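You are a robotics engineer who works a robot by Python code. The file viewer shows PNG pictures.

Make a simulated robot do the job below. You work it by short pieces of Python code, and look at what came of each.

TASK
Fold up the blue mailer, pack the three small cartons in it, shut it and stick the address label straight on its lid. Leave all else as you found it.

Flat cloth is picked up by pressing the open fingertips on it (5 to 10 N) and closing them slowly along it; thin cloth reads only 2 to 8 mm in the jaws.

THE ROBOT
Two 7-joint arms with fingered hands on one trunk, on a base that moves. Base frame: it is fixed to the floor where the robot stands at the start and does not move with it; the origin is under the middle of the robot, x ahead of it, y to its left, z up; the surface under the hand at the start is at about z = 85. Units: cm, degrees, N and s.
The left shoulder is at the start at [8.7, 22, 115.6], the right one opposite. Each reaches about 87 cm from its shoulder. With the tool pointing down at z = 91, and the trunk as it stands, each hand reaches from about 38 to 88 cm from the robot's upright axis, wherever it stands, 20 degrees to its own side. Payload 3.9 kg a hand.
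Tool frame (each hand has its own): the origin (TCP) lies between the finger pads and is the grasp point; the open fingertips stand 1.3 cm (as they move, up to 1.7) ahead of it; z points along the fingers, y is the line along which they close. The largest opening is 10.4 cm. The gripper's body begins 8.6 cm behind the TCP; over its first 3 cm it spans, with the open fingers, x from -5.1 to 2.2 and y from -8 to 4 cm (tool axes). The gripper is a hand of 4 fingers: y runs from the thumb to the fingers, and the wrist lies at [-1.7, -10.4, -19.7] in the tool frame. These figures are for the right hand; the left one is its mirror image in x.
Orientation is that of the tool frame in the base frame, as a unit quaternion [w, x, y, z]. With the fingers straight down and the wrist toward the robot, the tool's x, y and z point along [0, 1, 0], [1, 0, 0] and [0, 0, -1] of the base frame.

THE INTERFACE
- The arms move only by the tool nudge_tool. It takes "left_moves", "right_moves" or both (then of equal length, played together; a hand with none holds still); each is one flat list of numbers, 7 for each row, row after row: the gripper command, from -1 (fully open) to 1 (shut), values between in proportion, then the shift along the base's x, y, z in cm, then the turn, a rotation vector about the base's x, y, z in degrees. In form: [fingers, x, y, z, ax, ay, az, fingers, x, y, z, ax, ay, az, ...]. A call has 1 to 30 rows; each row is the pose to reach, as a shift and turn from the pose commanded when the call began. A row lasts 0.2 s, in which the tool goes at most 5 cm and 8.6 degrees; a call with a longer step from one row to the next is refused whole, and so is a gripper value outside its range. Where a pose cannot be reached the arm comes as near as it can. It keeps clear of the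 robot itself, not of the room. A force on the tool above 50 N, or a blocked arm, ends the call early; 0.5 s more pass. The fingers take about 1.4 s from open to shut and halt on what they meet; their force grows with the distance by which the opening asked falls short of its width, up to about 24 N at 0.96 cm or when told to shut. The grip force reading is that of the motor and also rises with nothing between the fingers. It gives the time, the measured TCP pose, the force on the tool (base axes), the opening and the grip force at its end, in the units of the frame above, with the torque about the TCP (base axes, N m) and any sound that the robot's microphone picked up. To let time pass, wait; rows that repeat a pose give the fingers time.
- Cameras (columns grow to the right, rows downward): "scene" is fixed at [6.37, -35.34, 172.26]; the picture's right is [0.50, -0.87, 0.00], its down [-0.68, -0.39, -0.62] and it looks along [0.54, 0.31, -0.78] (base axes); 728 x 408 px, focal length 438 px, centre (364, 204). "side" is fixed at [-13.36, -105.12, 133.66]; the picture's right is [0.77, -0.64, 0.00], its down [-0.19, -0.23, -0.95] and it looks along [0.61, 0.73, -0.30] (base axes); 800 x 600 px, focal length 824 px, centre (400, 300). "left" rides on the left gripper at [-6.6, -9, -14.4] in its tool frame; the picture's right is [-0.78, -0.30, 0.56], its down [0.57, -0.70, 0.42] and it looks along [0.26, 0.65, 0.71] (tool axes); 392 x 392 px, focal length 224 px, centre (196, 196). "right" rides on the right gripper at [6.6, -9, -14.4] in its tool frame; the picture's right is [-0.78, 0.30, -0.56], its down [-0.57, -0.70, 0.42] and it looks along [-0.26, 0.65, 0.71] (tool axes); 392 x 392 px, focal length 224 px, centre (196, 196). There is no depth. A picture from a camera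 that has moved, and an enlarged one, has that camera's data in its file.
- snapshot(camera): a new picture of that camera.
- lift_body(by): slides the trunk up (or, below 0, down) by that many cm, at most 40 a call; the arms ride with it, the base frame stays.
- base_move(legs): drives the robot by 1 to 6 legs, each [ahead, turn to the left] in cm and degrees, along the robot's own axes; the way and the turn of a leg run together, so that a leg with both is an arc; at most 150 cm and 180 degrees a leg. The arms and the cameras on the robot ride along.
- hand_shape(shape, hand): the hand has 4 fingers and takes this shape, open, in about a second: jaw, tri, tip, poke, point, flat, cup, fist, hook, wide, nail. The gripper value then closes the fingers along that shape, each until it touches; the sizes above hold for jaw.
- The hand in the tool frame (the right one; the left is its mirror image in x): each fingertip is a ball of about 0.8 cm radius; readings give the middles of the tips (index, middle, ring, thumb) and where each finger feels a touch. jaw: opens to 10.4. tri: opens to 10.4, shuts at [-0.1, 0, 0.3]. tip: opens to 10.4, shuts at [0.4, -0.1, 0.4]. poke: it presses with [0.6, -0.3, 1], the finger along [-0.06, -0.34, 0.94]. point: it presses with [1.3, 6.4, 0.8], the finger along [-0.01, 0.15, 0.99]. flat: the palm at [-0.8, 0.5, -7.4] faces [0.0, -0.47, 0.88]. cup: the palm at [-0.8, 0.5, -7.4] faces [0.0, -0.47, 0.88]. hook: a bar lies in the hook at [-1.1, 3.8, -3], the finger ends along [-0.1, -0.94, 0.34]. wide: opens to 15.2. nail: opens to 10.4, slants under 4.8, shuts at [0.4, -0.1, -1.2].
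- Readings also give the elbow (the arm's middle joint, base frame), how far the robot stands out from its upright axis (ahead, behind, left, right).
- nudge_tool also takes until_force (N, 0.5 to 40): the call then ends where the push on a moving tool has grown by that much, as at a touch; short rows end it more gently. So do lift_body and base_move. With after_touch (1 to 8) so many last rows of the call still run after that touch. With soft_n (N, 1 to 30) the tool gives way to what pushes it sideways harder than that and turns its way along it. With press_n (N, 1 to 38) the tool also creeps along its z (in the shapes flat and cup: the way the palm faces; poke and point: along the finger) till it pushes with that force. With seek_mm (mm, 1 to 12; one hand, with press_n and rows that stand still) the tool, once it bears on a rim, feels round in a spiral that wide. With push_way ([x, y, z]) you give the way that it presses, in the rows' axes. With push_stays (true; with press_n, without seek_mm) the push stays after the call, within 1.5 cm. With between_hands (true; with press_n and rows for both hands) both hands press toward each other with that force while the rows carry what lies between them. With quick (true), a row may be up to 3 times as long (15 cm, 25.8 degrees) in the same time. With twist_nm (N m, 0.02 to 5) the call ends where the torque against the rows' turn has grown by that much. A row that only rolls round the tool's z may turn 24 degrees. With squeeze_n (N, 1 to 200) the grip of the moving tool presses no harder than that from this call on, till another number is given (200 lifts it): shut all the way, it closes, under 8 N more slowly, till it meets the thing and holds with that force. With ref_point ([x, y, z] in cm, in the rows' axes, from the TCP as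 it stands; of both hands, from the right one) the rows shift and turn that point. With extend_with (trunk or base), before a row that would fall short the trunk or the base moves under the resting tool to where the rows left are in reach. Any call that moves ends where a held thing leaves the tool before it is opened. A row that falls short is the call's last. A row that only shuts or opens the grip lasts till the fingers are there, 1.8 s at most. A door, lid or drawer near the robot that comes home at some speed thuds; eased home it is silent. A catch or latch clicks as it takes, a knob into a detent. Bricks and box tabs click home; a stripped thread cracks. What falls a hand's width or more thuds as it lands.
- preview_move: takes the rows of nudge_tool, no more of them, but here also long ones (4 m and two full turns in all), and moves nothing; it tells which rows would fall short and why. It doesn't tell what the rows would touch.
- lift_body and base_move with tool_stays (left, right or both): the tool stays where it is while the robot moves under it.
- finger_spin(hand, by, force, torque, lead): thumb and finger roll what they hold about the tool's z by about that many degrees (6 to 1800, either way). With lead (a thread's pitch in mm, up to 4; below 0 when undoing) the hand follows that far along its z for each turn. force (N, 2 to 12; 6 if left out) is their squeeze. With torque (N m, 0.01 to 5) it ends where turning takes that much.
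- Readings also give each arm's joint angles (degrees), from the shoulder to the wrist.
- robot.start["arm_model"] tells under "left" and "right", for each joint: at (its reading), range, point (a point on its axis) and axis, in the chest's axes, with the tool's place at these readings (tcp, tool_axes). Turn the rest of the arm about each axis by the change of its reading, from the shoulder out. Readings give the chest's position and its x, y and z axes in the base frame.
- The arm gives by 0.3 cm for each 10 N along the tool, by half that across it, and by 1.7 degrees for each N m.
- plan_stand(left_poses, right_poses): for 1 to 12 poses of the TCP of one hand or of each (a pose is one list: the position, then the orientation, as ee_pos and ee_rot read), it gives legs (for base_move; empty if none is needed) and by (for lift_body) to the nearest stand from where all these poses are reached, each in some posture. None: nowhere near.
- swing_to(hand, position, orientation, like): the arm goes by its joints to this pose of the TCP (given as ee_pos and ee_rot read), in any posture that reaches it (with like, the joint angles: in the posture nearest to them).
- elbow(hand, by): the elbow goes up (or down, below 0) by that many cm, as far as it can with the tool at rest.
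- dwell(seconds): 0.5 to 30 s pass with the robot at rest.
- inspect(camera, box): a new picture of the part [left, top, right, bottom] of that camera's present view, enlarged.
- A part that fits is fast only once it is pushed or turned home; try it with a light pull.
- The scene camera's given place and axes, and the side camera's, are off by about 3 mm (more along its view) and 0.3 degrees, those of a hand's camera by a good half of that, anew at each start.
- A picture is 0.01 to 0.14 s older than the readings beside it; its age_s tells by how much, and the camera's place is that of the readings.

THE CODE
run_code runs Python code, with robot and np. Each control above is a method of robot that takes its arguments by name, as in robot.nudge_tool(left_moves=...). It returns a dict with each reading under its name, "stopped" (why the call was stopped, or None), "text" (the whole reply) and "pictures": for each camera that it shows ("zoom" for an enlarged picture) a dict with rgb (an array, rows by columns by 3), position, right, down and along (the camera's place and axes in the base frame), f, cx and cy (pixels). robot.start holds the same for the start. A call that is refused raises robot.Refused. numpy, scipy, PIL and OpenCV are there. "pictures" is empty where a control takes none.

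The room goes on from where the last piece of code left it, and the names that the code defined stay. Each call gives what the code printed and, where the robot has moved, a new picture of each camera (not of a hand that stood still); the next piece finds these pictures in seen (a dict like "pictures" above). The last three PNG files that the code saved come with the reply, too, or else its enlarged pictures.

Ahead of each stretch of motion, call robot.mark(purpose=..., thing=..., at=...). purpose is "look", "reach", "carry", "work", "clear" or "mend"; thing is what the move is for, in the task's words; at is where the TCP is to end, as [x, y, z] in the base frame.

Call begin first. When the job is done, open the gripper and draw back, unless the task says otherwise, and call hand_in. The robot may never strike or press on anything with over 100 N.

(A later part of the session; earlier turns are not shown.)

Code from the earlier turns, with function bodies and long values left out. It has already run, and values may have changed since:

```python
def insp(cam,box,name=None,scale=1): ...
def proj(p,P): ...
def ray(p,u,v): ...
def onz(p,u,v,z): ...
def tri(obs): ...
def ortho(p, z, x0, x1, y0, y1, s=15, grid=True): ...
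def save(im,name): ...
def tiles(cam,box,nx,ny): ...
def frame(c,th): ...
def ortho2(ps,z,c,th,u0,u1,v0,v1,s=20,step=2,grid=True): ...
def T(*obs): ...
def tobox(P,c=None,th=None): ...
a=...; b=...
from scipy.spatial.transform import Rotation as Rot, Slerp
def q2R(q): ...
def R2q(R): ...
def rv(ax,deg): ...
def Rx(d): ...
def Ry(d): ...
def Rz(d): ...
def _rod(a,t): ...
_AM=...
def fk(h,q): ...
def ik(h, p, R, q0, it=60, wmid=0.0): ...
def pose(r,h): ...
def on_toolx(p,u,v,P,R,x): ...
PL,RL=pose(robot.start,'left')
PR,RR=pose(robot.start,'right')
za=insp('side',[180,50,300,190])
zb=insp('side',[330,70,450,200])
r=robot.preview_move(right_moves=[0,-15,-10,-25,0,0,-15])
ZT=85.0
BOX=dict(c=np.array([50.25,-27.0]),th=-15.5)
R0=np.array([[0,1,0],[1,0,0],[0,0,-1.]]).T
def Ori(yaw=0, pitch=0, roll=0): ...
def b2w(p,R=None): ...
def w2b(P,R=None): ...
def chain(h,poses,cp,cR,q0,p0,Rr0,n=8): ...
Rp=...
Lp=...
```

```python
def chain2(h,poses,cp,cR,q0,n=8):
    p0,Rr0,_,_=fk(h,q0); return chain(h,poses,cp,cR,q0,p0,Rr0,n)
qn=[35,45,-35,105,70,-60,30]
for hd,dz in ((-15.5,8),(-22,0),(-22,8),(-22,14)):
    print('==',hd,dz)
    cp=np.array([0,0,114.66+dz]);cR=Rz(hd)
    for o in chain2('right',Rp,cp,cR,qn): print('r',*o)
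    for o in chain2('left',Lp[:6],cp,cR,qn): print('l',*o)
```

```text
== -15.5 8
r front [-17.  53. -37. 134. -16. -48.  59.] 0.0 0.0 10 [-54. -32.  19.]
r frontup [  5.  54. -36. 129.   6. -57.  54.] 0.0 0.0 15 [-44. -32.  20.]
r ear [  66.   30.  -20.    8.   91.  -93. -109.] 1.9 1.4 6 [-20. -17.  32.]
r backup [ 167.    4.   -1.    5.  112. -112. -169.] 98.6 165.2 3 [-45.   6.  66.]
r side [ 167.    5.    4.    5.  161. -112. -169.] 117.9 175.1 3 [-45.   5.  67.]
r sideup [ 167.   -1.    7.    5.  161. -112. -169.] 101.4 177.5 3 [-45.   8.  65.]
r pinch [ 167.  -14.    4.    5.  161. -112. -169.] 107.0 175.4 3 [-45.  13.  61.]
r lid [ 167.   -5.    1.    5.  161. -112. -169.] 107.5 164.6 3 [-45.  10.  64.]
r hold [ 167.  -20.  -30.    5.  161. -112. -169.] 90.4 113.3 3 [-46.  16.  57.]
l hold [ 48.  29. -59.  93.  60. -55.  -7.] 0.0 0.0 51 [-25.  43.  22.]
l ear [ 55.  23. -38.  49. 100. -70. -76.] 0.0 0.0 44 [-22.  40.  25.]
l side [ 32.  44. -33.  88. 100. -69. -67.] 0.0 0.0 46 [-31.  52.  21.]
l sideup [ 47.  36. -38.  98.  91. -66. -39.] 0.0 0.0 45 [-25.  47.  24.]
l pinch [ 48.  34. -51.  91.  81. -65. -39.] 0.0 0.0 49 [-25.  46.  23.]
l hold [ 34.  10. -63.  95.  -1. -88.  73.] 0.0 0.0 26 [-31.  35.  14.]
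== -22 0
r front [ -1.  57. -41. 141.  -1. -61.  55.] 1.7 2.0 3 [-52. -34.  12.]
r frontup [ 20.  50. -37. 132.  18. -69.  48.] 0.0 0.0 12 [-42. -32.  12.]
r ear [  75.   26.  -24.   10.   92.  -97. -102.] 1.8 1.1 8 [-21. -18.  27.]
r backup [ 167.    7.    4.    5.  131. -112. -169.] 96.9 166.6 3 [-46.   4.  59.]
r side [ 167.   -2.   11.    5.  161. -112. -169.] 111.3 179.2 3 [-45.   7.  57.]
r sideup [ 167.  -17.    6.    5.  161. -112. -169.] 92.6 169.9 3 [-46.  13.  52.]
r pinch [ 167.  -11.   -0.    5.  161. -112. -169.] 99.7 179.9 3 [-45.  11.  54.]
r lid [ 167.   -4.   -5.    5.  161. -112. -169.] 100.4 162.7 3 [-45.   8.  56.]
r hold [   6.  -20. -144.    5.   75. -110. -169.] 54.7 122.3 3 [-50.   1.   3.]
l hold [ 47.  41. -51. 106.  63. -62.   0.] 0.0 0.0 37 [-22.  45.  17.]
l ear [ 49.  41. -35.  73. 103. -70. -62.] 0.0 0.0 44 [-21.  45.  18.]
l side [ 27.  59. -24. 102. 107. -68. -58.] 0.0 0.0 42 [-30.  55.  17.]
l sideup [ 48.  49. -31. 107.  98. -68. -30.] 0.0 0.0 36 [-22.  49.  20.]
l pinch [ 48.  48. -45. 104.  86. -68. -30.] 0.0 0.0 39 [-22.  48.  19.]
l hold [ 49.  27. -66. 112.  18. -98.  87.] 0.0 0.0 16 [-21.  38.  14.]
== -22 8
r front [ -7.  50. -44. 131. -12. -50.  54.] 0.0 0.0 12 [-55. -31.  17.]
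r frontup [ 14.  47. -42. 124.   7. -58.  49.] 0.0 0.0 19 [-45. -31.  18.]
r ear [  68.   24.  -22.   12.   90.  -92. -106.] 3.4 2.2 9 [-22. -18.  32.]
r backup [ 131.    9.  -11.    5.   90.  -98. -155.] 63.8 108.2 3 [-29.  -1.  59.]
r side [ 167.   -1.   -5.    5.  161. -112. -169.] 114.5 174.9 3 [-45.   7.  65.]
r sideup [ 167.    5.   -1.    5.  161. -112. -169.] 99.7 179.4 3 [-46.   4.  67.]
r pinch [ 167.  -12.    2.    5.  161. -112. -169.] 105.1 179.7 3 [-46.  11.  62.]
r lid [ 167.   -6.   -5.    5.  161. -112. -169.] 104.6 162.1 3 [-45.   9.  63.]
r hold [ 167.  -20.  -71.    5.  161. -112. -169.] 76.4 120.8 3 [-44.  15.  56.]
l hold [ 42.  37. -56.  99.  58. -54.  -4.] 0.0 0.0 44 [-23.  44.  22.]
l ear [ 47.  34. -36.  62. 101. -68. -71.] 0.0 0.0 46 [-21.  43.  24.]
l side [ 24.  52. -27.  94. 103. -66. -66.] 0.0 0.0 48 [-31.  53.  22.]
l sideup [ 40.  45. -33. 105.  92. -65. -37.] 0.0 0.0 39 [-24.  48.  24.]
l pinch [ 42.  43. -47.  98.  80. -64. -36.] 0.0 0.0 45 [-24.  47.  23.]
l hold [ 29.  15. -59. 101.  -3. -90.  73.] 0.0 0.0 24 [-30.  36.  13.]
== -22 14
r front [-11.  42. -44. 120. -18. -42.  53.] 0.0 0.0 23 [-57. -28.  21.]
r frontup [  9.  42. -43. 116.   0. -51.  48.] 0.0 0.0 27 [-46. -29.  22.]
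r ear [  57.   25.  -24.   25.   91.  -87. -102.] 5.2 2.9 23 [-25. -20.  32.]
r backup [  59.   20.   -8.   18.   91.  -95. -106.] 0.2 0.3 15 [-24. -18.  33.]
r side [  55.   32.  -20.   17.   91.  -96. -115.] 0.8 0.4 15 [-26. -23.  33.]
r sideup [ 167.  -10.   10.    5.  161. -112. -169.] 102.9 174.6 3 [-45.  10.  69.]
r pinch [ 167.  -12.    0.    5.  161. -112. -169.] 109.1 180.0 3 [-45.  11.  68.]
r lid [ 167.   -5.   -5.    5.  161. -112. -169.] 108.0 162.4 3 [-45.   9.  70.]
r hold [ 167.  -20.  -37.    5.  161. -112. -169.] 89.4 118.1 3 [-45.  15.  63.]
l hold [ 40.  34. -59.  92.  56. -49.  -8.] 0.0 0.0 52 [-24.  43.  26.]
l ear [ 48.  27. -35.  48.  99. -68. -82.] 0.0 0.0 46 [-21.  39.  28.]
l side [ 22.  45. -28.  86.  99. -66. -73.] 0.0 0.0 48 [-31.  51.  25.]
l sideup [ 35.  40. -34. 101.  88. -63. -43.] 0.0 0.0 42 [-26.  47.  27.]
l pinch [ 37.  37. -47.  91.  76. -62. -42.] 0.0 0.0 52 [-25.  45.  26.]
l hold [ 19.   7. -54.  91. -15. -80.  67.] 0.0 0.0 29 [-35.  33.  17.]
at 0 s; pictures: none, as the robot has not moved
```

```python
for uu,vv,dz in ((-55,3.5,8),(-53,3,10),(-55,3.5,3)):
    print('==',uu,vv,dz)
    cp=b2w([uu,vv,0]);cp[2]=114.66+dz;cR=Rz(-15.5)
    for o in chain2('right',Rp,cp,cR,qn): print('r',*o)
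    for o in chain2('left',Lp,cp,cR,qn): print('l',*o)
```

```text
== -55 3.5 8
r front [ -3.  44. -55. 131. -24. -62.  65.] 0.0 0.0 13 [-48. -37.  15.]
r frontup [ 13.  40. -46. 126.  -4. -68.  55.] 0.0 0.0 18 [-39. -35.  15.]
r ear [ 54.  35. -36.  41. 108. -82. -90.] 0.0 0.0 33 [-22. -30.  27.]
r backup [ 37.  37. -21.  72. 110. -78. -77.] 0.0 0.0 36 [-28. -33.  21.]
r side [ 27.  50. -20.  76. 106. -84. -83.] 0.0 0.0 30 [-33. -39.  23.]
r sideup [ 35.  51. -23. 100. 104. -77. -53.] 0.0 0.0 38 [-30. -39.  25.]
r pinch [ 36.  50. -37.  96.  90. -73. -54.] 0.0 0.0 42 [-30. -38.  24.]
r lid [ 23.  28.  16.  83. 111. -70. -68.] 0.0 0.0 44 [-34. -32.  16.]
r hold [  5.  10. -38. 113. -13. -82.  40.] 0.0 0.0 30 [-43. -22.   9.]
l hold [ 40.  41. -53. 102.  66. -56. -15.] 0.0 0.0 42 [-28.  41.  22.]
l ear [ 52.  31. -35.  51. 103. -76. -82.] 0.0 0.0 38 [-23.  35.  25.]
l side [ 29.  50. -27.  84. 107. -76. -76.] 0.0 0.0 39 [-33.  46.  22.]
l sideup [ 40.  47. -31. 102. 100. -71. -46.] 0.0 0.0 41 [-28.  43.  25.]
l pinch [ 41.  45. -44.  97.  86. -68. -47.] 0.0 0.0 46 [-28.  42.  24.]
l hold [ 24.  22. -57. 109.  -2. -87.  66.] 0.0 0.0 28 [-34.  33.  13.]
l green [-43.  77.   7. 126.  40. -35.  38.] 0.0 0.0 17 [-57.  53.  34.]
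l orange [  60.   41.  -36.   24.   96.  -91. -103.] 0.0 0.0 22 [-21.  39.  31.]
l red [ 24.  68. -10.  44. 103. -78. -82.] 0.0 0.0 36 [-37.  51.  29.]
l label [   3.   -1.   60.   92.  116.  -61. -103.] 0.0 0.0 22 [-45.  28.   9.]
== -53 3 10
r front [ -7.  43. -56. 129. -30. -60.  66.] 0.0 0.0 15 [-48. -37.  17.]
r frontup [  9.  38. -48. 126. -10. -67.  56.] 0.0 0.0 18 [-40. -35.  16.]
r ear [ 49.  38. -38.  50. 110. -78. -88.] 0.0 0.0 37 [-22. -32.  27.]
r backup [ 32.  37. -22.  76. 109. -76. -77.] 0.0 0.0 38 [-28. -34.  22.]
r side [ 23.  50. -19.  79. 106. -82. -83.] 0.0 0.0 32 [-33. -40.  24.]
r sideup [ 30.  51. -23. 105. 102. -75. -53.] 0.0 0.0 39 [-30. -40.  25.]
r pinch [ 32.  50. -37. 100.  88. -71. -54.] 0.0 0.0 44 [-30. -39.  25.]
r lid [ 18.  27.  16.  87. 111. -70. -70.] 0.0 0.0 45 [-34. -32.  17.]
r hold [ -1.   8. -39. 113. -17. -79.  39.] 0.0 0.0 30 [-44. -22.  11.]
l hold [ 37.  42. -54. 104.  63. -54. -14.] 0.0 0.0 39 [-27.  41.  23.]
l ear [ 47.  34. -35.  57. 103. -74. -81.] 0.0 0.0 40 [-22.  37.  25.]
l side [ 25.  51. -26.  86. 107. -74. -77.] 0.0 0.0 41 [-32.  46.  24.]
l sideup [ 36.  48. -31. 106.  99. -69. -47.] 0.0 0.0 37 [-28.  44.  26.]
l pinch [ 37.  46. -45. 100.  84. -67. -47.] 0.0 0.0 43 [-27.  43.  25.]
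l hold [ 17.  20. -56. 110.  -8. -85.  63.] 0.0 0.0 30 [-35.  32.  13.]
l green [-46.  73.   7. 126.  37. -33.  37.] 0.0 0.0 18 [-57.  52.  35.]
l orange [ 51.  47. -34.  40.  98. -89. -98.] 0.0 0.0 26 [-23.  42.  30.]
l red [ 20.  67.  -7.  45. 103. -78. -84.] 0.0 0.0 37 [-36.  51.  30.]
l label [   3.   -1.   63.   89.  117.  -65. -104.] 0.0 0.0 21 [-43.  27.  11.]
== -55 3.5 3
r front [  1.  46. -54. 139. -19. -70.  62.] 0.0 0.0 5 [-46. -38.  11.]
r frontup [ 14.  34. -40. 130.  -1. -77.  48.] 0.0 0.0 13 [-39. -33.   9.]
r ear [ 52.  40. -32.  53. 106. -84. -82.] 0.0 0.0 31 [-23. -32.  22.]
r backup [ 38.  40. -20.  78. 112. -78. -70.] 0.0 0.0 36 [-28. -34.  17.]
r side [ 28.  54. -17.  81. 109. -86. -77.] 0.0 0.0 29 [-34. -41.  19.]
r sideup [ 39.  53. -22. 102. 108. -79. -49.] 0.0 0.0 36 [-30. -39.  22.]
r pinch [ 39.  53. -36. 100.  94. -75. -50.] 0.0 0.0 40 [-30. -39.  21.]
r lid [ 24.  31.  16.  88. 110. -68. -61.] 0.0 0.0 46 [-33. -33.  12.]
r hold [ 10.  13. -38. 119.  -8. -91.  42.] 0.0 0.0 24 [-40. -23.   5.]
l hold [ 43.  43. -50. 106.  68. -60. -12.] 0.0 0.0 37 [-27.  41.  19.]
l ear [ 52.  37. -35.  60. 105. -77. -74.] 0.0 0.0 37 [-23.  38.  21.]
l side [ 30.  55. -26.  89. 110. -76. -71.] 0.0 0.0 38 [-33.  47.  20.]
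l sideup [ 45.  49. -30. 104. 103. -72. -42.] 0.0 0.0 40 [-27.  44.  22.]
l pinch [ 45.  48. -43. 101.  90. -71. -43.] 0.0 0.0 43 [-27.  43.  21.]
l hold [ 34.  28. -60. 116.   9. -93.  73.] 0.0 0.0 22 [-29.  35.  12.]
l green [-44.  70.  19. 132.  50. -47.  28.] 0.0 0.0 12 [-59.  52.  27.]
l orange [ 56.  49. -33.  42.  98. -94. -93.] 0.0 0.0 21 [-24.  42.  26.]
l red [ 21.  73.  -9.  52. 107. -80. -76.] 0.0 0.0 35 [-39.  53.  26.]
l label [ -0.   0.  55. 101. 115. -54. -95.] 0.0 0.0 23 [-46.  28.   4.]
at 0 s; pictures: none, as the robot has not moved
```

```python
LAST={}
def show(r,extra=()):
    for k,v in r.items():
        if k not in('text','pictures'): LAST[k]=v
    print('t',r.get('clock'),'stopped:',r['stopped'])
    for h in('left','right'):
        if h+'_ee_pos' in r:
            p,R=w2b(*pose(r,h));B=Rz(BOX['th'])
            tips=np.array(r[h+'_fingertips'])@R.T+p
            print(h,'p',np.round(p,2),'F',np.round(B.T@np.array(r[h+'_contact_force']),1),'w',r[h+'_width'],'g',r[h+'_grip_force'],'q',np.round(r[h+'_joint angles']).astype(int))
            print('    tips',np.round(tips,2).tolist())
    known=('stopped','text','pictures','clock','trunk travel left (down, up)','robot x, y, heading','stands out','chest position','chest axes')
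    for k,v in r.items():
        if k in known: continue
        if any(k.endswith(s) for s in('_ee_pos','_ee_rot','_contact_force','_ft_torque','_width','_grip_force','_shape','_fingertips','_joint angles','_elbow')): continue
        print('  >',k,':',v)
robot.mark(purpose='reach',thing='blue mailer',at=[float(x) for x in np.round(b2w([0,-18,30]),1)])
r=robot.base_move(legs=[[-16,0],[0,-50],[18,34.5]])
print(r['text'])
r=robot.lift_body(by=8)
show(r);print(r['robot x, y, heading'],w2b(r['chest position']))
```

```text
clock: 5.7
left_ee_pos: [59.2, -5.29, 112.1]
left_ee_rot: [-0.001, 0.795, 0.607, 0.0]
left_contact_force: [-0.4, -0.3, -0.7]
left_ft_torque: [0.05, -0.01, 0.06]
left_width: 10.39
left_grip_force: 0.1
left_shape: jaw
left_fingertips: [[-1.18, 5.85, 0.34], [1.08, 6.0, 0.5], [3.51, 5.98, 0.02], [-0.03, -5.98, 0.13]]
left_joint angles: [54.8, 60.3, -23.6, 119.9, 60.4, -101.4, 52.8]
left_elbow: [37.22, 24.49, 111.1]
right_ee_pos: [46.92, -41.31, 115.55]
right_ee_rot: [0.0, 0.794, 0.607, 0.0]
right_contact_force: [0.2, -0.4, 0.4]
right_ft_torque: [-0.03, 0.01, 0.01]
right_width: 10.38
right_grip_force: 0.2
right_shape: jaw
right_fingertips: [[1.15, 5.86, 0.25], [-1.15, 5.97, 0.35], [-3.44, 5.95, -0.05], [0.03, -6.0, 0.12]]
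right_joint angles: [68.7, 69.7, -28.1, 102.4, -107.8, 97.0, -139.6]
right_elbow: [13.53, -59.57, 118.31]
trunk travel left (down, up): [-60.0, 34.0]
robot x, y, heading: [-1.24, -9.61, -15.3]
stands out: [65.1, 23.5, 51.0, 52.0]
chest position: [-1.28, -9.55, 114.7]
chest axes: [[0.9651, -0.2617, -0.0008], [0.2617, 0.9651, -0.0004], [0.0009, 0.0001, 1.0]]
t 7.2 stopped: None
left p [ 2.89 23.33 35.09] F [ 0.5  0.  -0.3] w 10.39 g 0.0 q [  55   60  -24  120   60 -101   53]
    tips [[8.74, 22.17, 34.75], [8.89, 24.43, 34.59], [8.86, 26.86, 35.07], [-3.09, 23.28, 34.96]]
right p [  0.53 -14.75  38.57] F [0.8 0.4 0.4] w 10.38 g 0.1 q [  68   70  -28  103 -108   97 -140]
    tips [[6.39, -13.57, 38.32], [6.51, -15.87, 38.22], [6.5, -18.16, 38.62], [-5.47, -14.76, 38.45]]
[-1.24, -9.61, -15.3] [-54.27205862   3.09913741  37.97      ]
at 7 s; pictures: scene, right, left, side
```

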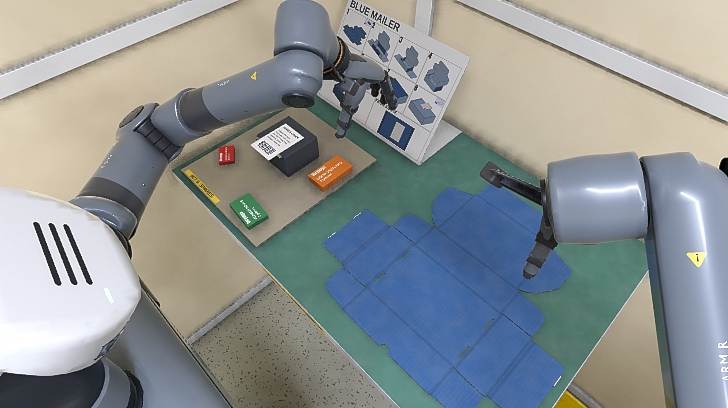

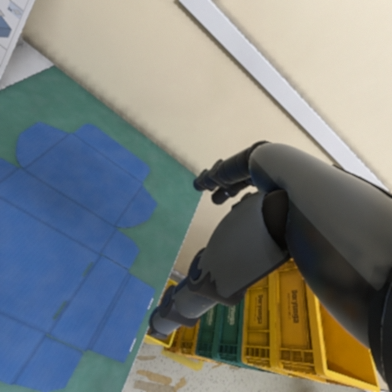

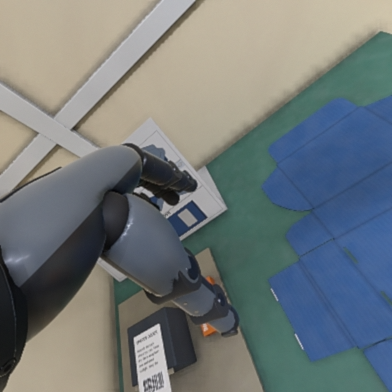

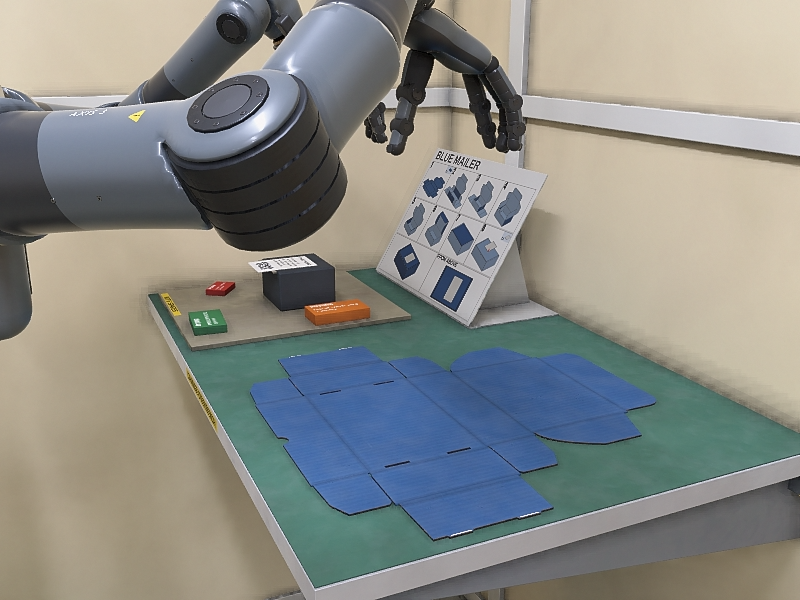

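```python
Tsc=tiles('scene',[315,180,585,408],3,4)
TR=tiles('right',[0,110,180,392],2,3)
TL=tiles('left',[250,90,392,392],2,4)
cB=tuple(BOX['c'])
save(ortho2(Tsc,85.3,cB,BOX['th'],-22,40,-31,30,22),'a.png')
save(ortho2(TR,85.3,cB,BOX['th'],-22,40,-31,30,22),'b.png')
save(ortho2(TL,85.3,cB,BOX['th'],-22,40,-31,30,22),'c.png')
```

```text
at 7 s; pictures: a.png, b.png, c.png
```

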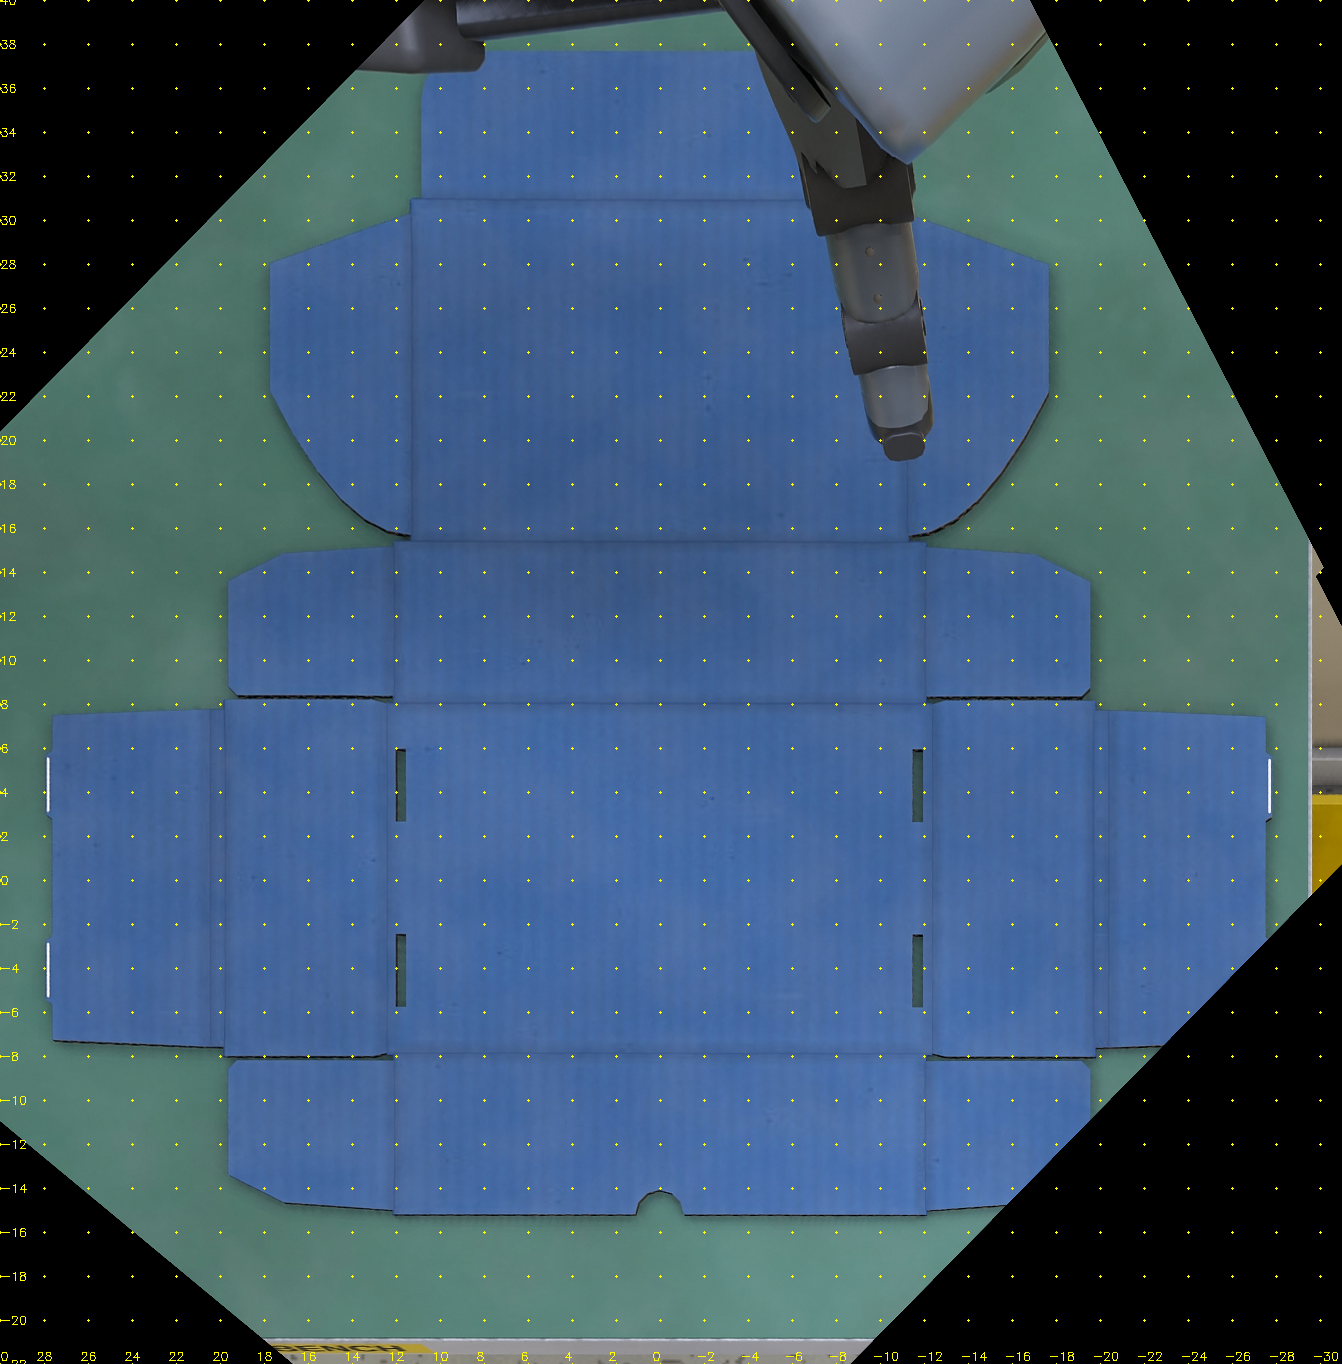

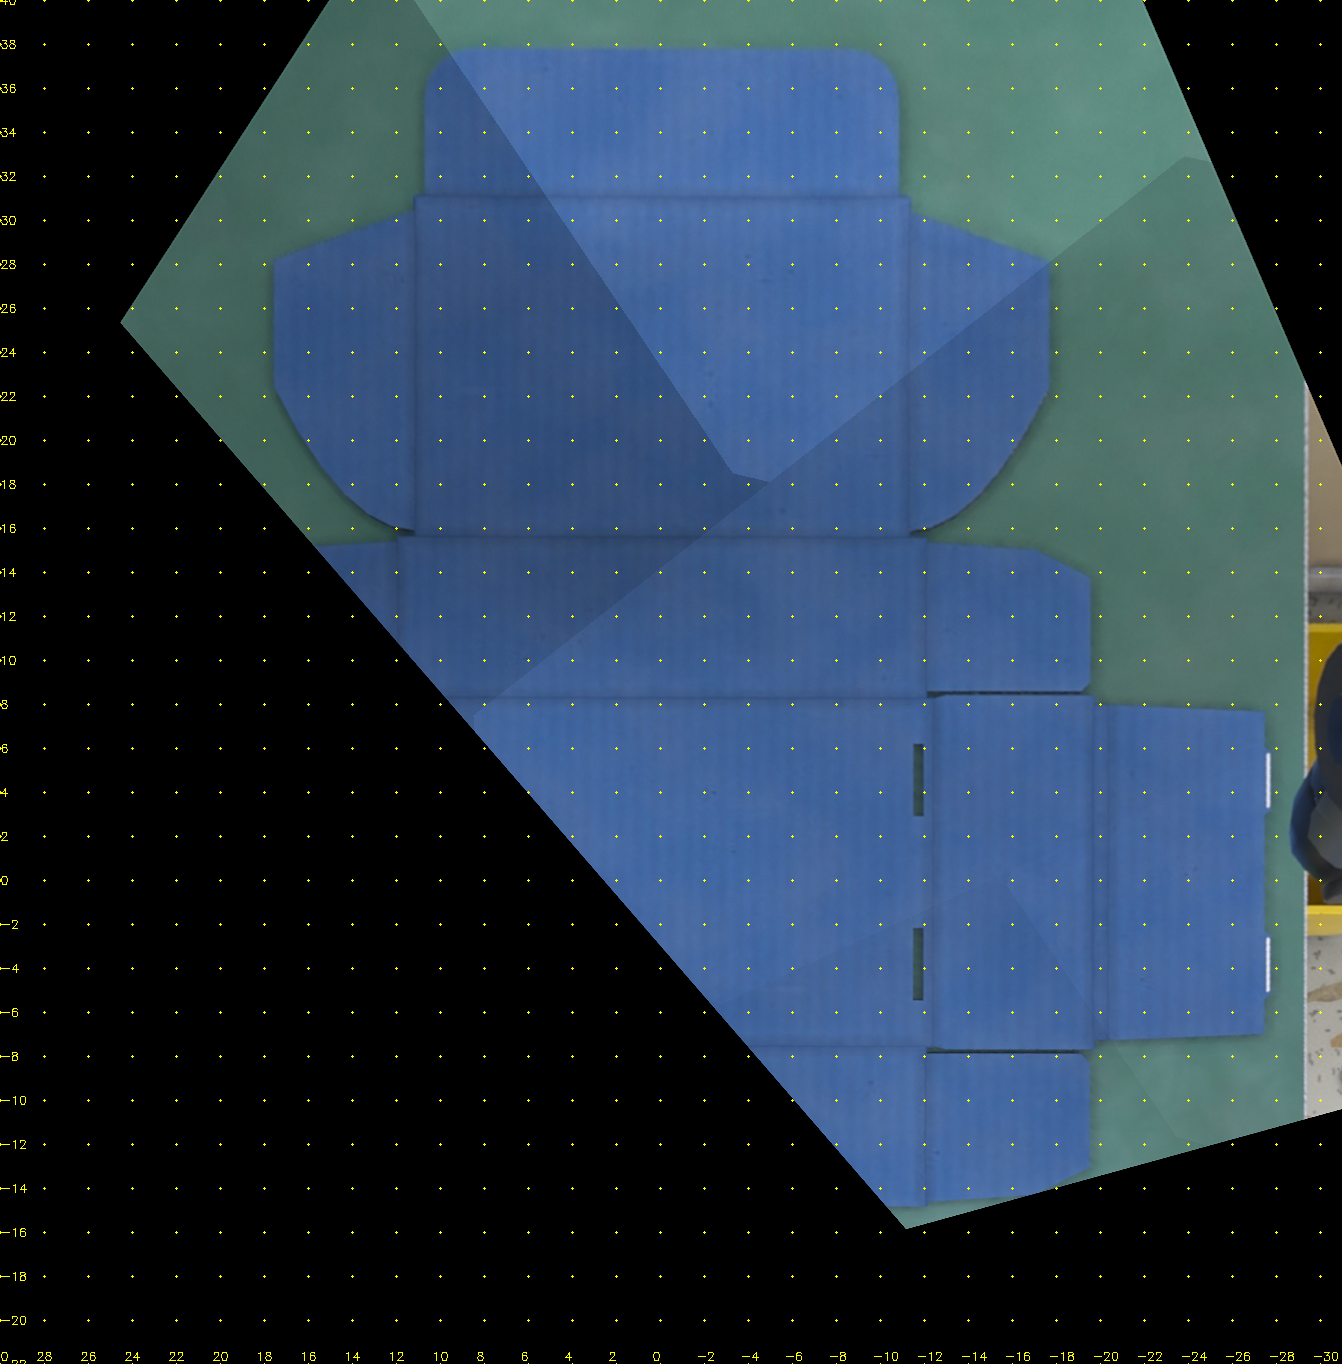

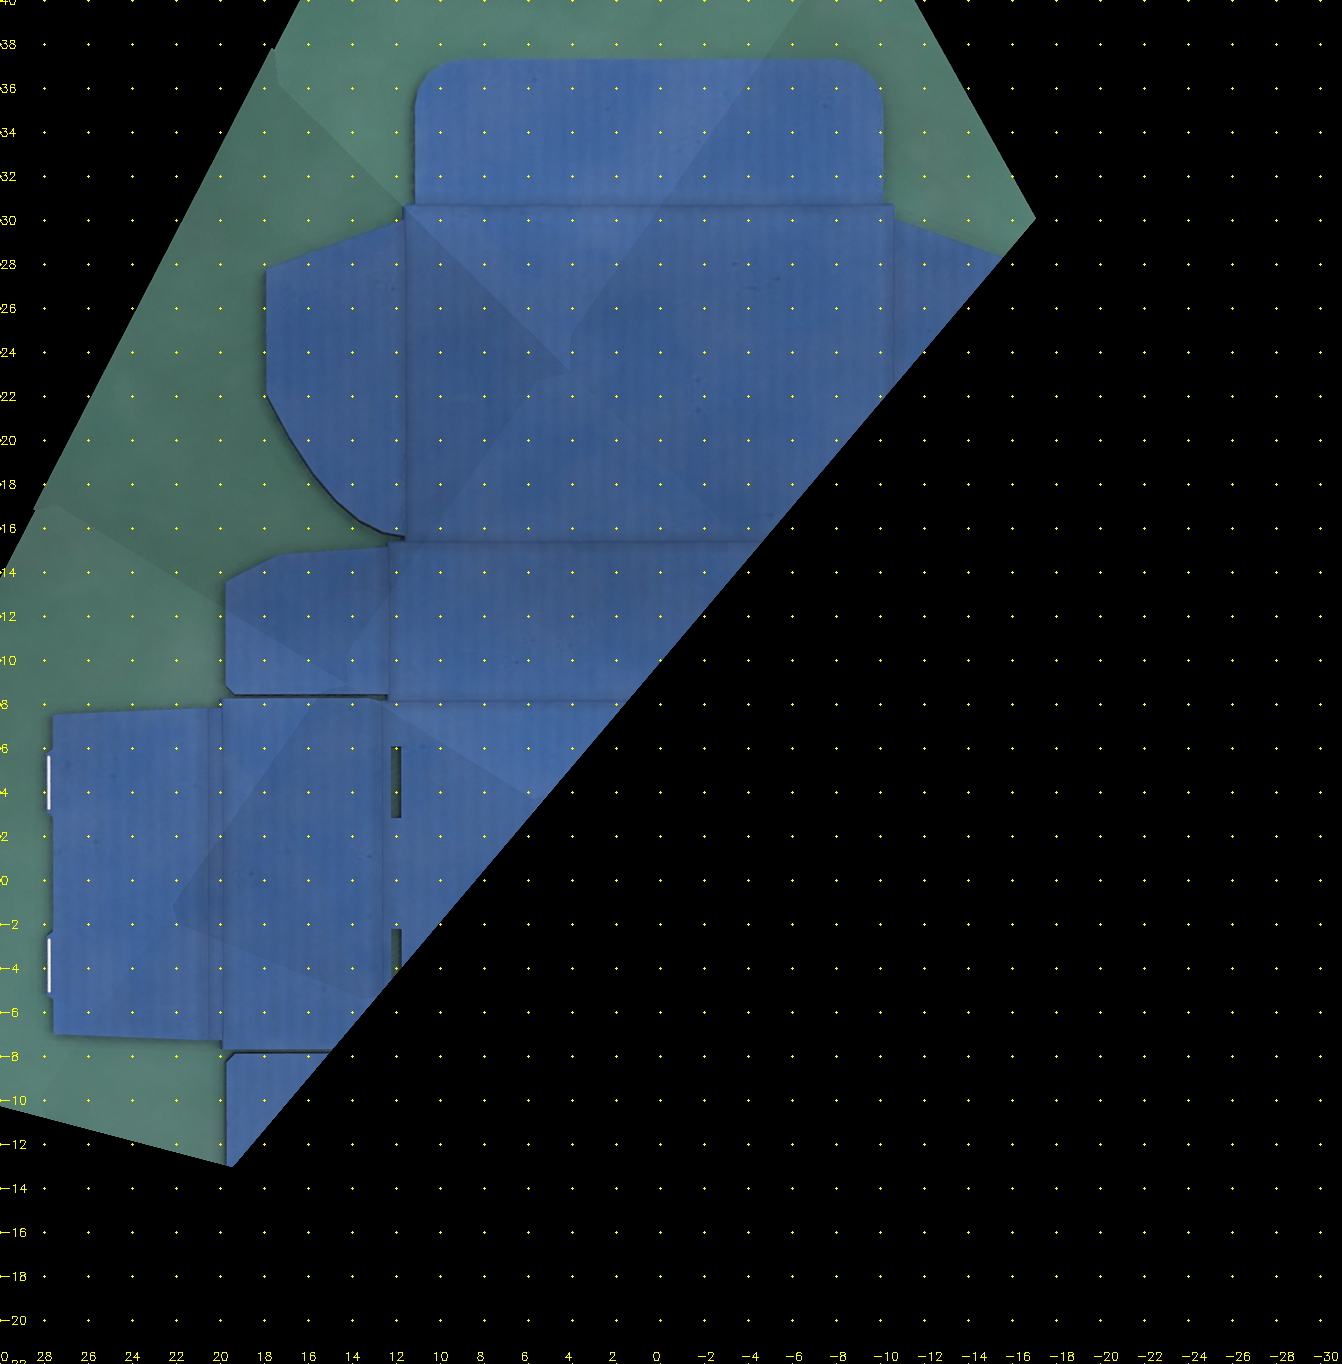

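```python
BOX['c']=b2w([0.15,0.1,0])[:2]
BOX0=dict(c=BOX['c'].copy(),th=BOX['th'])
CMD={};GR={'left':-1.0,'right':-1.0}
def sync(h=None):
    for k in ([h] if h else ['left','right']): CMD[k]=pose(LAST,k)
sync()
def cur(h): return w2b(*CMD[h])
def meas(h): return w2b(*pose(LAST,h))
def tipsT(h): return np.array(LAST[h+'_fingertips'],float)
def gw(w): return float(np.clip(1-2*w/10.4,-1,1))
def ang(A,B): return np.degrees(np.linalg.norm(Rot.from_matrix(B@A.T).as_rotvec()))
def build(wps,step=4.0,astep=8.0):
    # wps: {hand:[(p,R,g[,n]),...]} in the box frame -> world poses row by row
    hs=list(wps);N=len(wps[hs[0]]);out={h:[] for h in hs}
    prev={h:(*CMD[h],GR[h]) for h in hs}
    for i in range(N):
        n=1;nx={}
        for h in hs:
            w=wps[h][i]
            if w is None: nx[h]=prev[h];continue
            P,Q=b2w(w[0],w[1]);g=prev[h][2] if (len(w)<3 or w[2] is None) else w[2]
            nx[h]=(P,Q,g)
            n=max(n,int(np.ceil(np.linalg.norm(P-prev[h][0])/step-1e-6)),int(np.ceil(ang(prev[h][1],Q)/astep-1e-6)),w[3] if len(w)>3 else 1)
        for h in hs:
            sl=Slerp([0,1],Rot.from_matrix([prev[h][1],nx[h][1]]))
            for t in np.linspace(0,1,n+1)[1:]:
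                out[h].append((prev[h][0]+(nx[h][0]-prev[h][0])*t,sl(t).as_matrix(),prev[h][2]+(nx[h][2]-prev[h][2])*t))
            prev[h]=nx[h]
    return out
def flat(h,rows):
    P0,Q0=CMD[h];o=[]
    for P,Q,g in rows:
        o+=[float(np.clip(g,-1,1))]+[float(x) for x in P-P0]+[float(x) for x in np.degrees(Rot.from_matrix(Q@Q0.T).as_rotvec())]
    return o
def pv(left=None,right=None,step=4.0,astep=8.0):
    wps={h:w for h,w in(('left',left),('right',right)) if w}
    rows=build(wps,step,astep);n=len(next(iter(rows.values())))
    idx=list(range(n)) if n<=30 else sorted(set(np.linspace(0,n-1,30).round().astype(int)))
    r=robot.preview_move(**{h+'_moves':flat(h,[rows[h][i] for i in idx]) for h in rows})
    print(n,'rows:',' | '.join(l for l in r['text'].split('\n') if 'fingertips' not in l));return r
def go(left=None,right=None,step=4.0,astep=8.0,quiet=False,**kw):
    wps={h:w for h,w in(('left',left),('right',right)) if w}
    rows=build(wps,step,astep);n=len(next(iter(rows.values())))
    nch=int(np.ceil(n/30));L=int(np.ceil(n/nch))
    for s in range(0,n,L):
        r=robot.nudge_tool(**{h+'_moves':flat(h,rows[h][s:s+L]) for h in rows},**kw)
        for k,v in r.items():
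            if k not in('text','pictures'): LAST[k]=v
        bad=False
        for h in rows:
            P,Q,g=rows[h][min(s+L,n)-1];GR[h]=g
            Pm,Qm=pose(r,h)
            if r['stopped'] or 'press_n' in kw or 'soft_n' in kw or np.linalg.norm(Pm-P)>1.0 or ang(Q,Qm)>4:
                CMD[h]=(Pm,Qm)
                if not('press_n' in kw or 'soft_n' in kw): bad=True
            else: CMD[h]=(P,Q)
        if bad or r['stopped']:
            print('ended early/short in chunk',s);break
    if not quiet: show(r)
    return r
def mark(purpose,thing,p): robot.mark(purpose=purpose,thing=thing,at=[float(x) for x in np.round(b2w(p),1)])
def chest(): return np.array(LAST['chest position']),np.array(LAST['chest axes']).T
cp,cR=chest()
P,Q=b2w([-13,-7,14],Ori(15,10))
q1,ep,er,_=ik('right',cR.T@(P-cp),cR.T@Q,[0,45,-45,130,-10,-60,55]);print(q1,ep,er)
q0=np.array(LAST['right_joint angles'])
for t in np.linspace(0,1,11):
    Pp,Qq,pts,_=fk('right',q0+(q1-q0)*t);print(np.round(w2b(cR@Pp+cp),1),np.round(w2b(cR@pts[5]+cp),1),np.round(w2b(cR@pts[3]+cp),1))
```

```text
[ -6.53140189  22.08595993 -36.25092912 141.          -6.76531834
 -87.49712881  26.26434937] 5.4865222599310774 7.694736673563446
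[  0.4 -14.8  38.6] [-10.  -16.6  58.3] [-26.9 -41.2  41.5]
[-1.4 -3.8 35.6] [-10.  -14.7  53.1] [-26.2 -40.6  37.7]
[-5.1  4.9 36.8] [-10.7 -13.3  48.4] [-26.2 -40.   33.6]
[-7.9  9.5 41.2] [-11.9 -12.2  44.3] [-26.9 -39.2  29.5]
[-7.6  9.3 46.1] [-13.4 -11.6  40.8] [-28.4 -38.3  25.5]
[-4.3  5.4 48.2] [-15.  -11.2  37.8] [-30.6 -37.3  21.8]
[ 0.  -0.2 45.2] [-16.7 -11.1  35.2] [-33.3 -36.   18.4]
[ 2.8 -5.3 37.4] [-18.3 -11.1  33. ] [-36.6 -34.5  15.5]
[ 1.7 -8.5 26.7] [-20.  -11.3  31. ] [-40.3 -32.7  13.1]
[-3.7 -9.4 16.3] [-21.8 -11.4  29.3] [-44.3 -30.7  11.4]
[-12.5  -8.3   8.7] [-23.6 -11.6  27.8] [-48.4 -28.5  10.5]
at 7 s; pictures: none, as the robot has not moved
```

```python
cp,cR=chest()
tgt=np.array([-7,-8,13.]);Rt=Ori(10,3)
P,Q=b2w(tgt,Rt)
q1,ep,er,_=ik('right',cR.T@(P-cp),cR.T@Q,[10,50,-40,125,5,-60,55]);print(np.round(q1),ep,er)
mark('reach','blue mailer',tgt)
r=robot.hand_shape(shape='nail',hand='right');show(r)
try:
    r=robot.swing_to(hand='right',position=[float(x) for x in P],orientation=R2q(Q),like=[float(x) for x in q1])
    show(r);sync('right')
except robot.Refused as e: print('refused',e)
```

```text
[ 19.  49. -40. 139.  19. -87.  55.] 3.924812020903555e-06 2.1643681335673765e-05
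t 8.2 stopped: None
left p [ 2.75 23.17 35.33] F [ 0.8  0.  -0.1] w 10.39 g 0.1 q [  55   60  -24  120   60 -101   53]
    tips [[8.6, 22.01, 34.99], [8.74, 24.27, 34.83], [8.71, 26.7, 35.31], [-3.23, 23.12, 35.2]]
right p [  0.46 -14.85  38.5 ] F [-0.4  0.4 -0.1] w 9.82 g 0.0 q [  68   70  -28  103 -108   97 -140]
    tips [[6.19, -13.59, 38.22], [0.15, -15.93, 42.86], [-0.21, -17.8, 43.47], [-5.54, -14.87, 38.38]]
t 12.7 stopped: None
left p [ 2.75 23.18 35.33] F [-0.8 -0.2  0.4] w 10.39 g 0.1 q [  55   60  -23  120   60 -102   53]
    tips [[8.61, 22.03, 34.99], [8.75, 24.29, 34.83], [8.72, 26.72, 35.31], [-3.23, 23.13, 35.2]]
right p [-6.95 -7.91 12.87] F [ 0.6 -1.1  0.2] w 9.82 g 0.0 q [ 19  48 -40 139  19 -87  55]
    tips [[-1.5, -5.72, 12.88], [-7.27, -9.07, 17.38], [-7.43, -11.01, 18.22], [-12.85, -8.9, 12.44]]
at 13 s; pictures: scene, right, side
```

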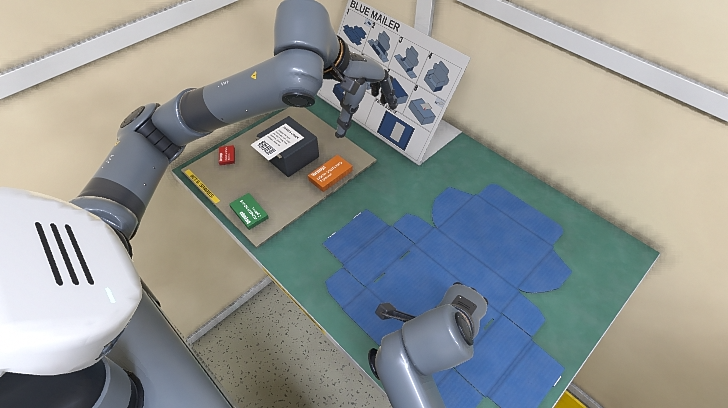

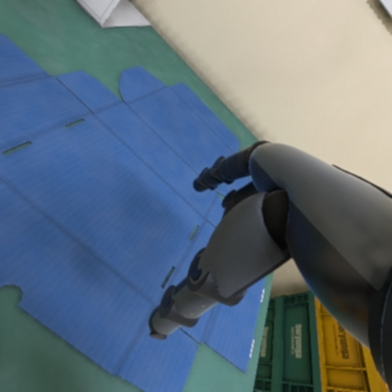

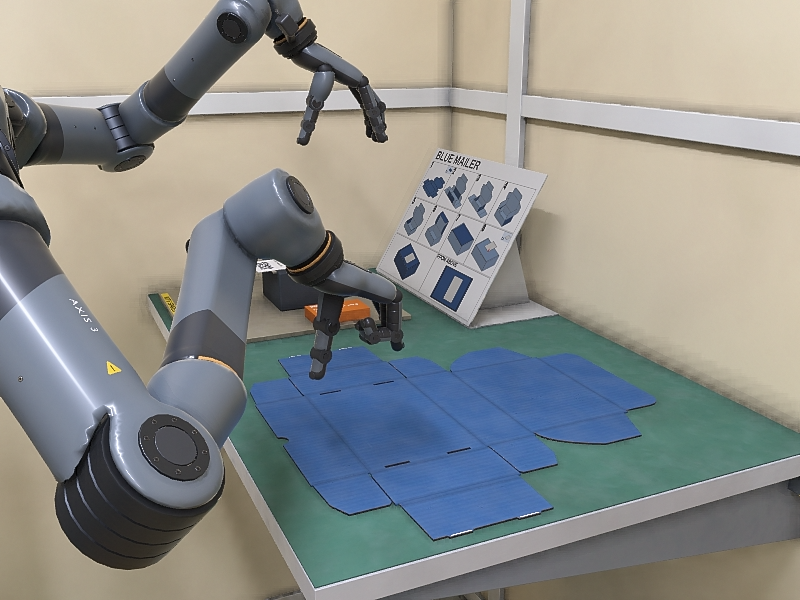

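```python
mark('reach','blue mailer',[0,4.5,2.2])
r=robot.hand_shape(shape='nail',hand='left')
for k,v in r.items():
    if k not in('text','pictures'): LAST[k]=v
sync()
Lw=[([1,9,12],Ori(-55,1),-1),([0,4.5,2.3],Ori(-70,1),-1)]
Rw=[([-11,-7,7],Ori(5,9),gw(6)),([-14,-6.5,2.8],Ori(0,14),gw(3.6))]
r=pv(Lw,Rw)
if 'every row' in r['text']: r=go(Lw,Rw)
print(LAST['right_fingertips'],LAST['left_fingertips'])
```

```text
10 rows: every row is in reach
t 16.1 stopped: None
left p [-0.12  4.28  2.14] F [0.5 0.5 1. ] w 9.81 g 0.1 q [ 38  39 -50 103  63 -59 -15]
    tips [[0.7, -1.65, 1.95], [0.79, 4.97, 6.58], [2.45, 5.96, 7.58], [-2.18, 9.89, 1.93]]
right p [-14.12  -6.63   2.89] F [ 0.1 -0.5  0.7] w 3.99 g 3.2 q [  0  47 -60 136 -27 -76  74]
    tips [[-11.99, -5.74, 4.77], [-15.51, -7.77, 7.32], [-16.1, -9.65, 7.93], [-17.16, -6.58, 3.47]]
  > left joints allow a turn about the tool's z of : [160.0, -130.0]
  > right joints allow a turn about the tool's z of : [80.0, -330.0]
[[0.89, 2.53, -1.31], [-1.1, -0.29, -4.64], [-2.97, -0.73, -5.39], [0.08, -2.81, -1.29]] [[-1.24, 5.85, 0.28], [1.07, -0.28, -4.45], [2.96, -0.64, -5.46], [-0.03, -5.98, 0.13]]
at 16 s; pictures: scene, right, left, side
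```

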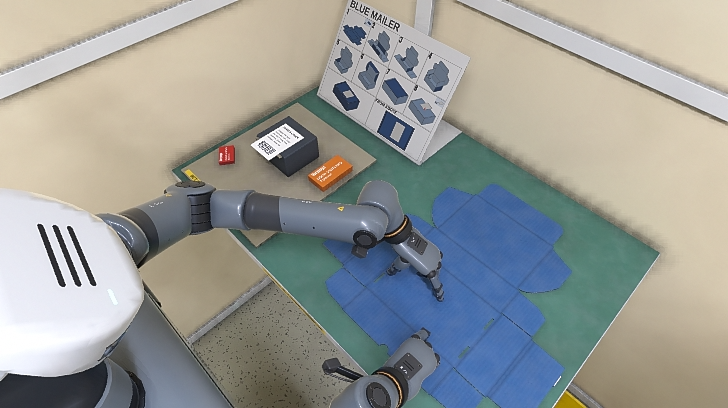

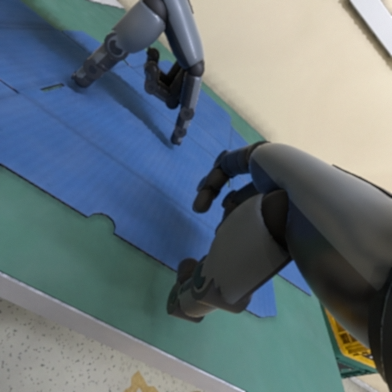

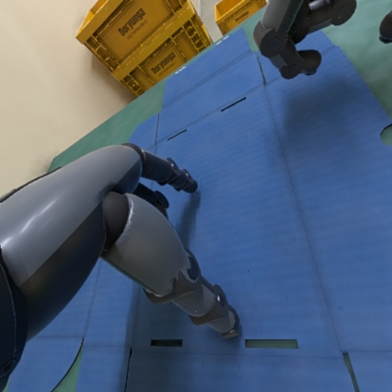

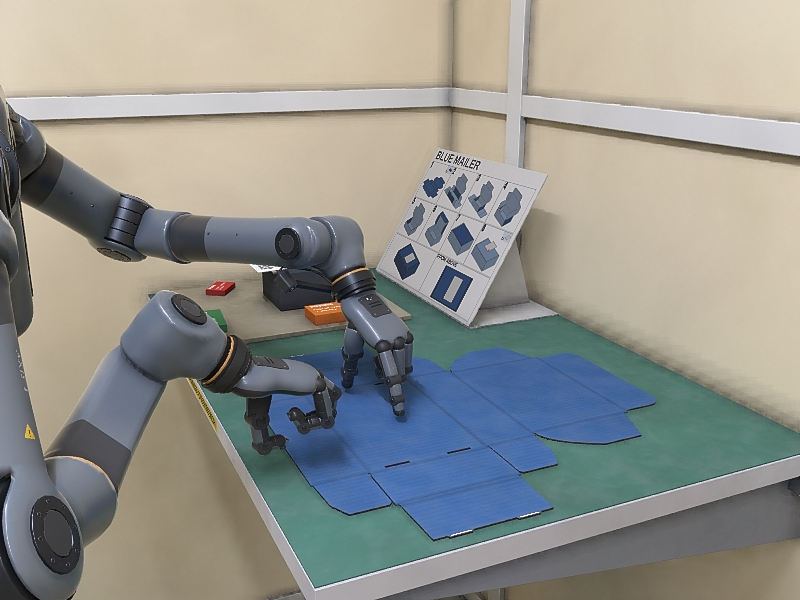

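```python
mark('work','blue mailer',[0,4.5,1.3])
p,R=cur('left')
r=go(left=[(p,R,-1,6)],press_n=10,push_stays=True)
print(r['text'][-600:])
z1=insp('side',[230,380,350,470],'a.png',1.5)
z2=insp('left',[235,0,375,100],'b.png',2.5)
z3=insp('right',[140,160,270,340],'c.png',2.5)
```

```text
t 17.4 stopped: None
left p [-0.14  4.46  1.12] F [-0.2  0.1  9.3] w 9.81 g 0.2 q [ 38  38 -51 102  63 -58 -15]
    tips [[0.7, -1.47, 0.91], [0.75, 5.14, 5.57], [2.4, 6.13, 6.58], [-2.23, 10.22, 0.95]]
right p [-14.2   -6.69   3.  ] F [ 0.6 -1.6 -0.6] w 3.66 g 0.0 q [  0  47 -60 136 -26 -76  74]
    tips [[-12.06, -5.83, 4.79], [-15.67, -7.85, 7.24], [-16.17, -9.71, 8.04], [-17.18, -6.6, 3.64]]
  > left_mean force : [0.3, -0.34, 4.54]
  > left_still pressing with : 10
  > left_touch : [[-1.17, 5.77, 0.9], None, None, [0.05, -6.06, 0.71]]
  > right_mean force : [0.01, -0.18, -0.39]
  > left joints allow a turn about the tool's z of : [160.0, -110.0]
, 0.02, -0.01]
right_width: 3.66
right_grip_force: 0.0
right_shape: nail
right_fingertips: [[0.86, 2.51, -1.22], [-1.12, -0.42, -4.48], [-2.97, -0.73, -5.39], [0.12, -2.74, -1.34]]
right_joint angles: [0.3, 46.6, -59.6, 135.5, -26.4, -75.7, 74.3]
right_elbow: [-4.05, -52.01, 100.65]
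left joints allow a turn about the tool's z of: [160.0, -110.0]
trunk travel left (down, up): [-68.0, 26.0]
robot x, y, heading: [-1.24, -9.61, -15.3]
stands out: [59.9, 23.5, 43.6, 49.0]
chest position: [-1.32, -9.54, 122.72]
chest axes: [[0.9652, -0.2616, 0.0008], [0.2616, 0.9652, 0.0001], [-0.0008, 0.0001, 1.0]]
at 17 s; pictures: scene, left, side, a.png, b.png, c.png
```

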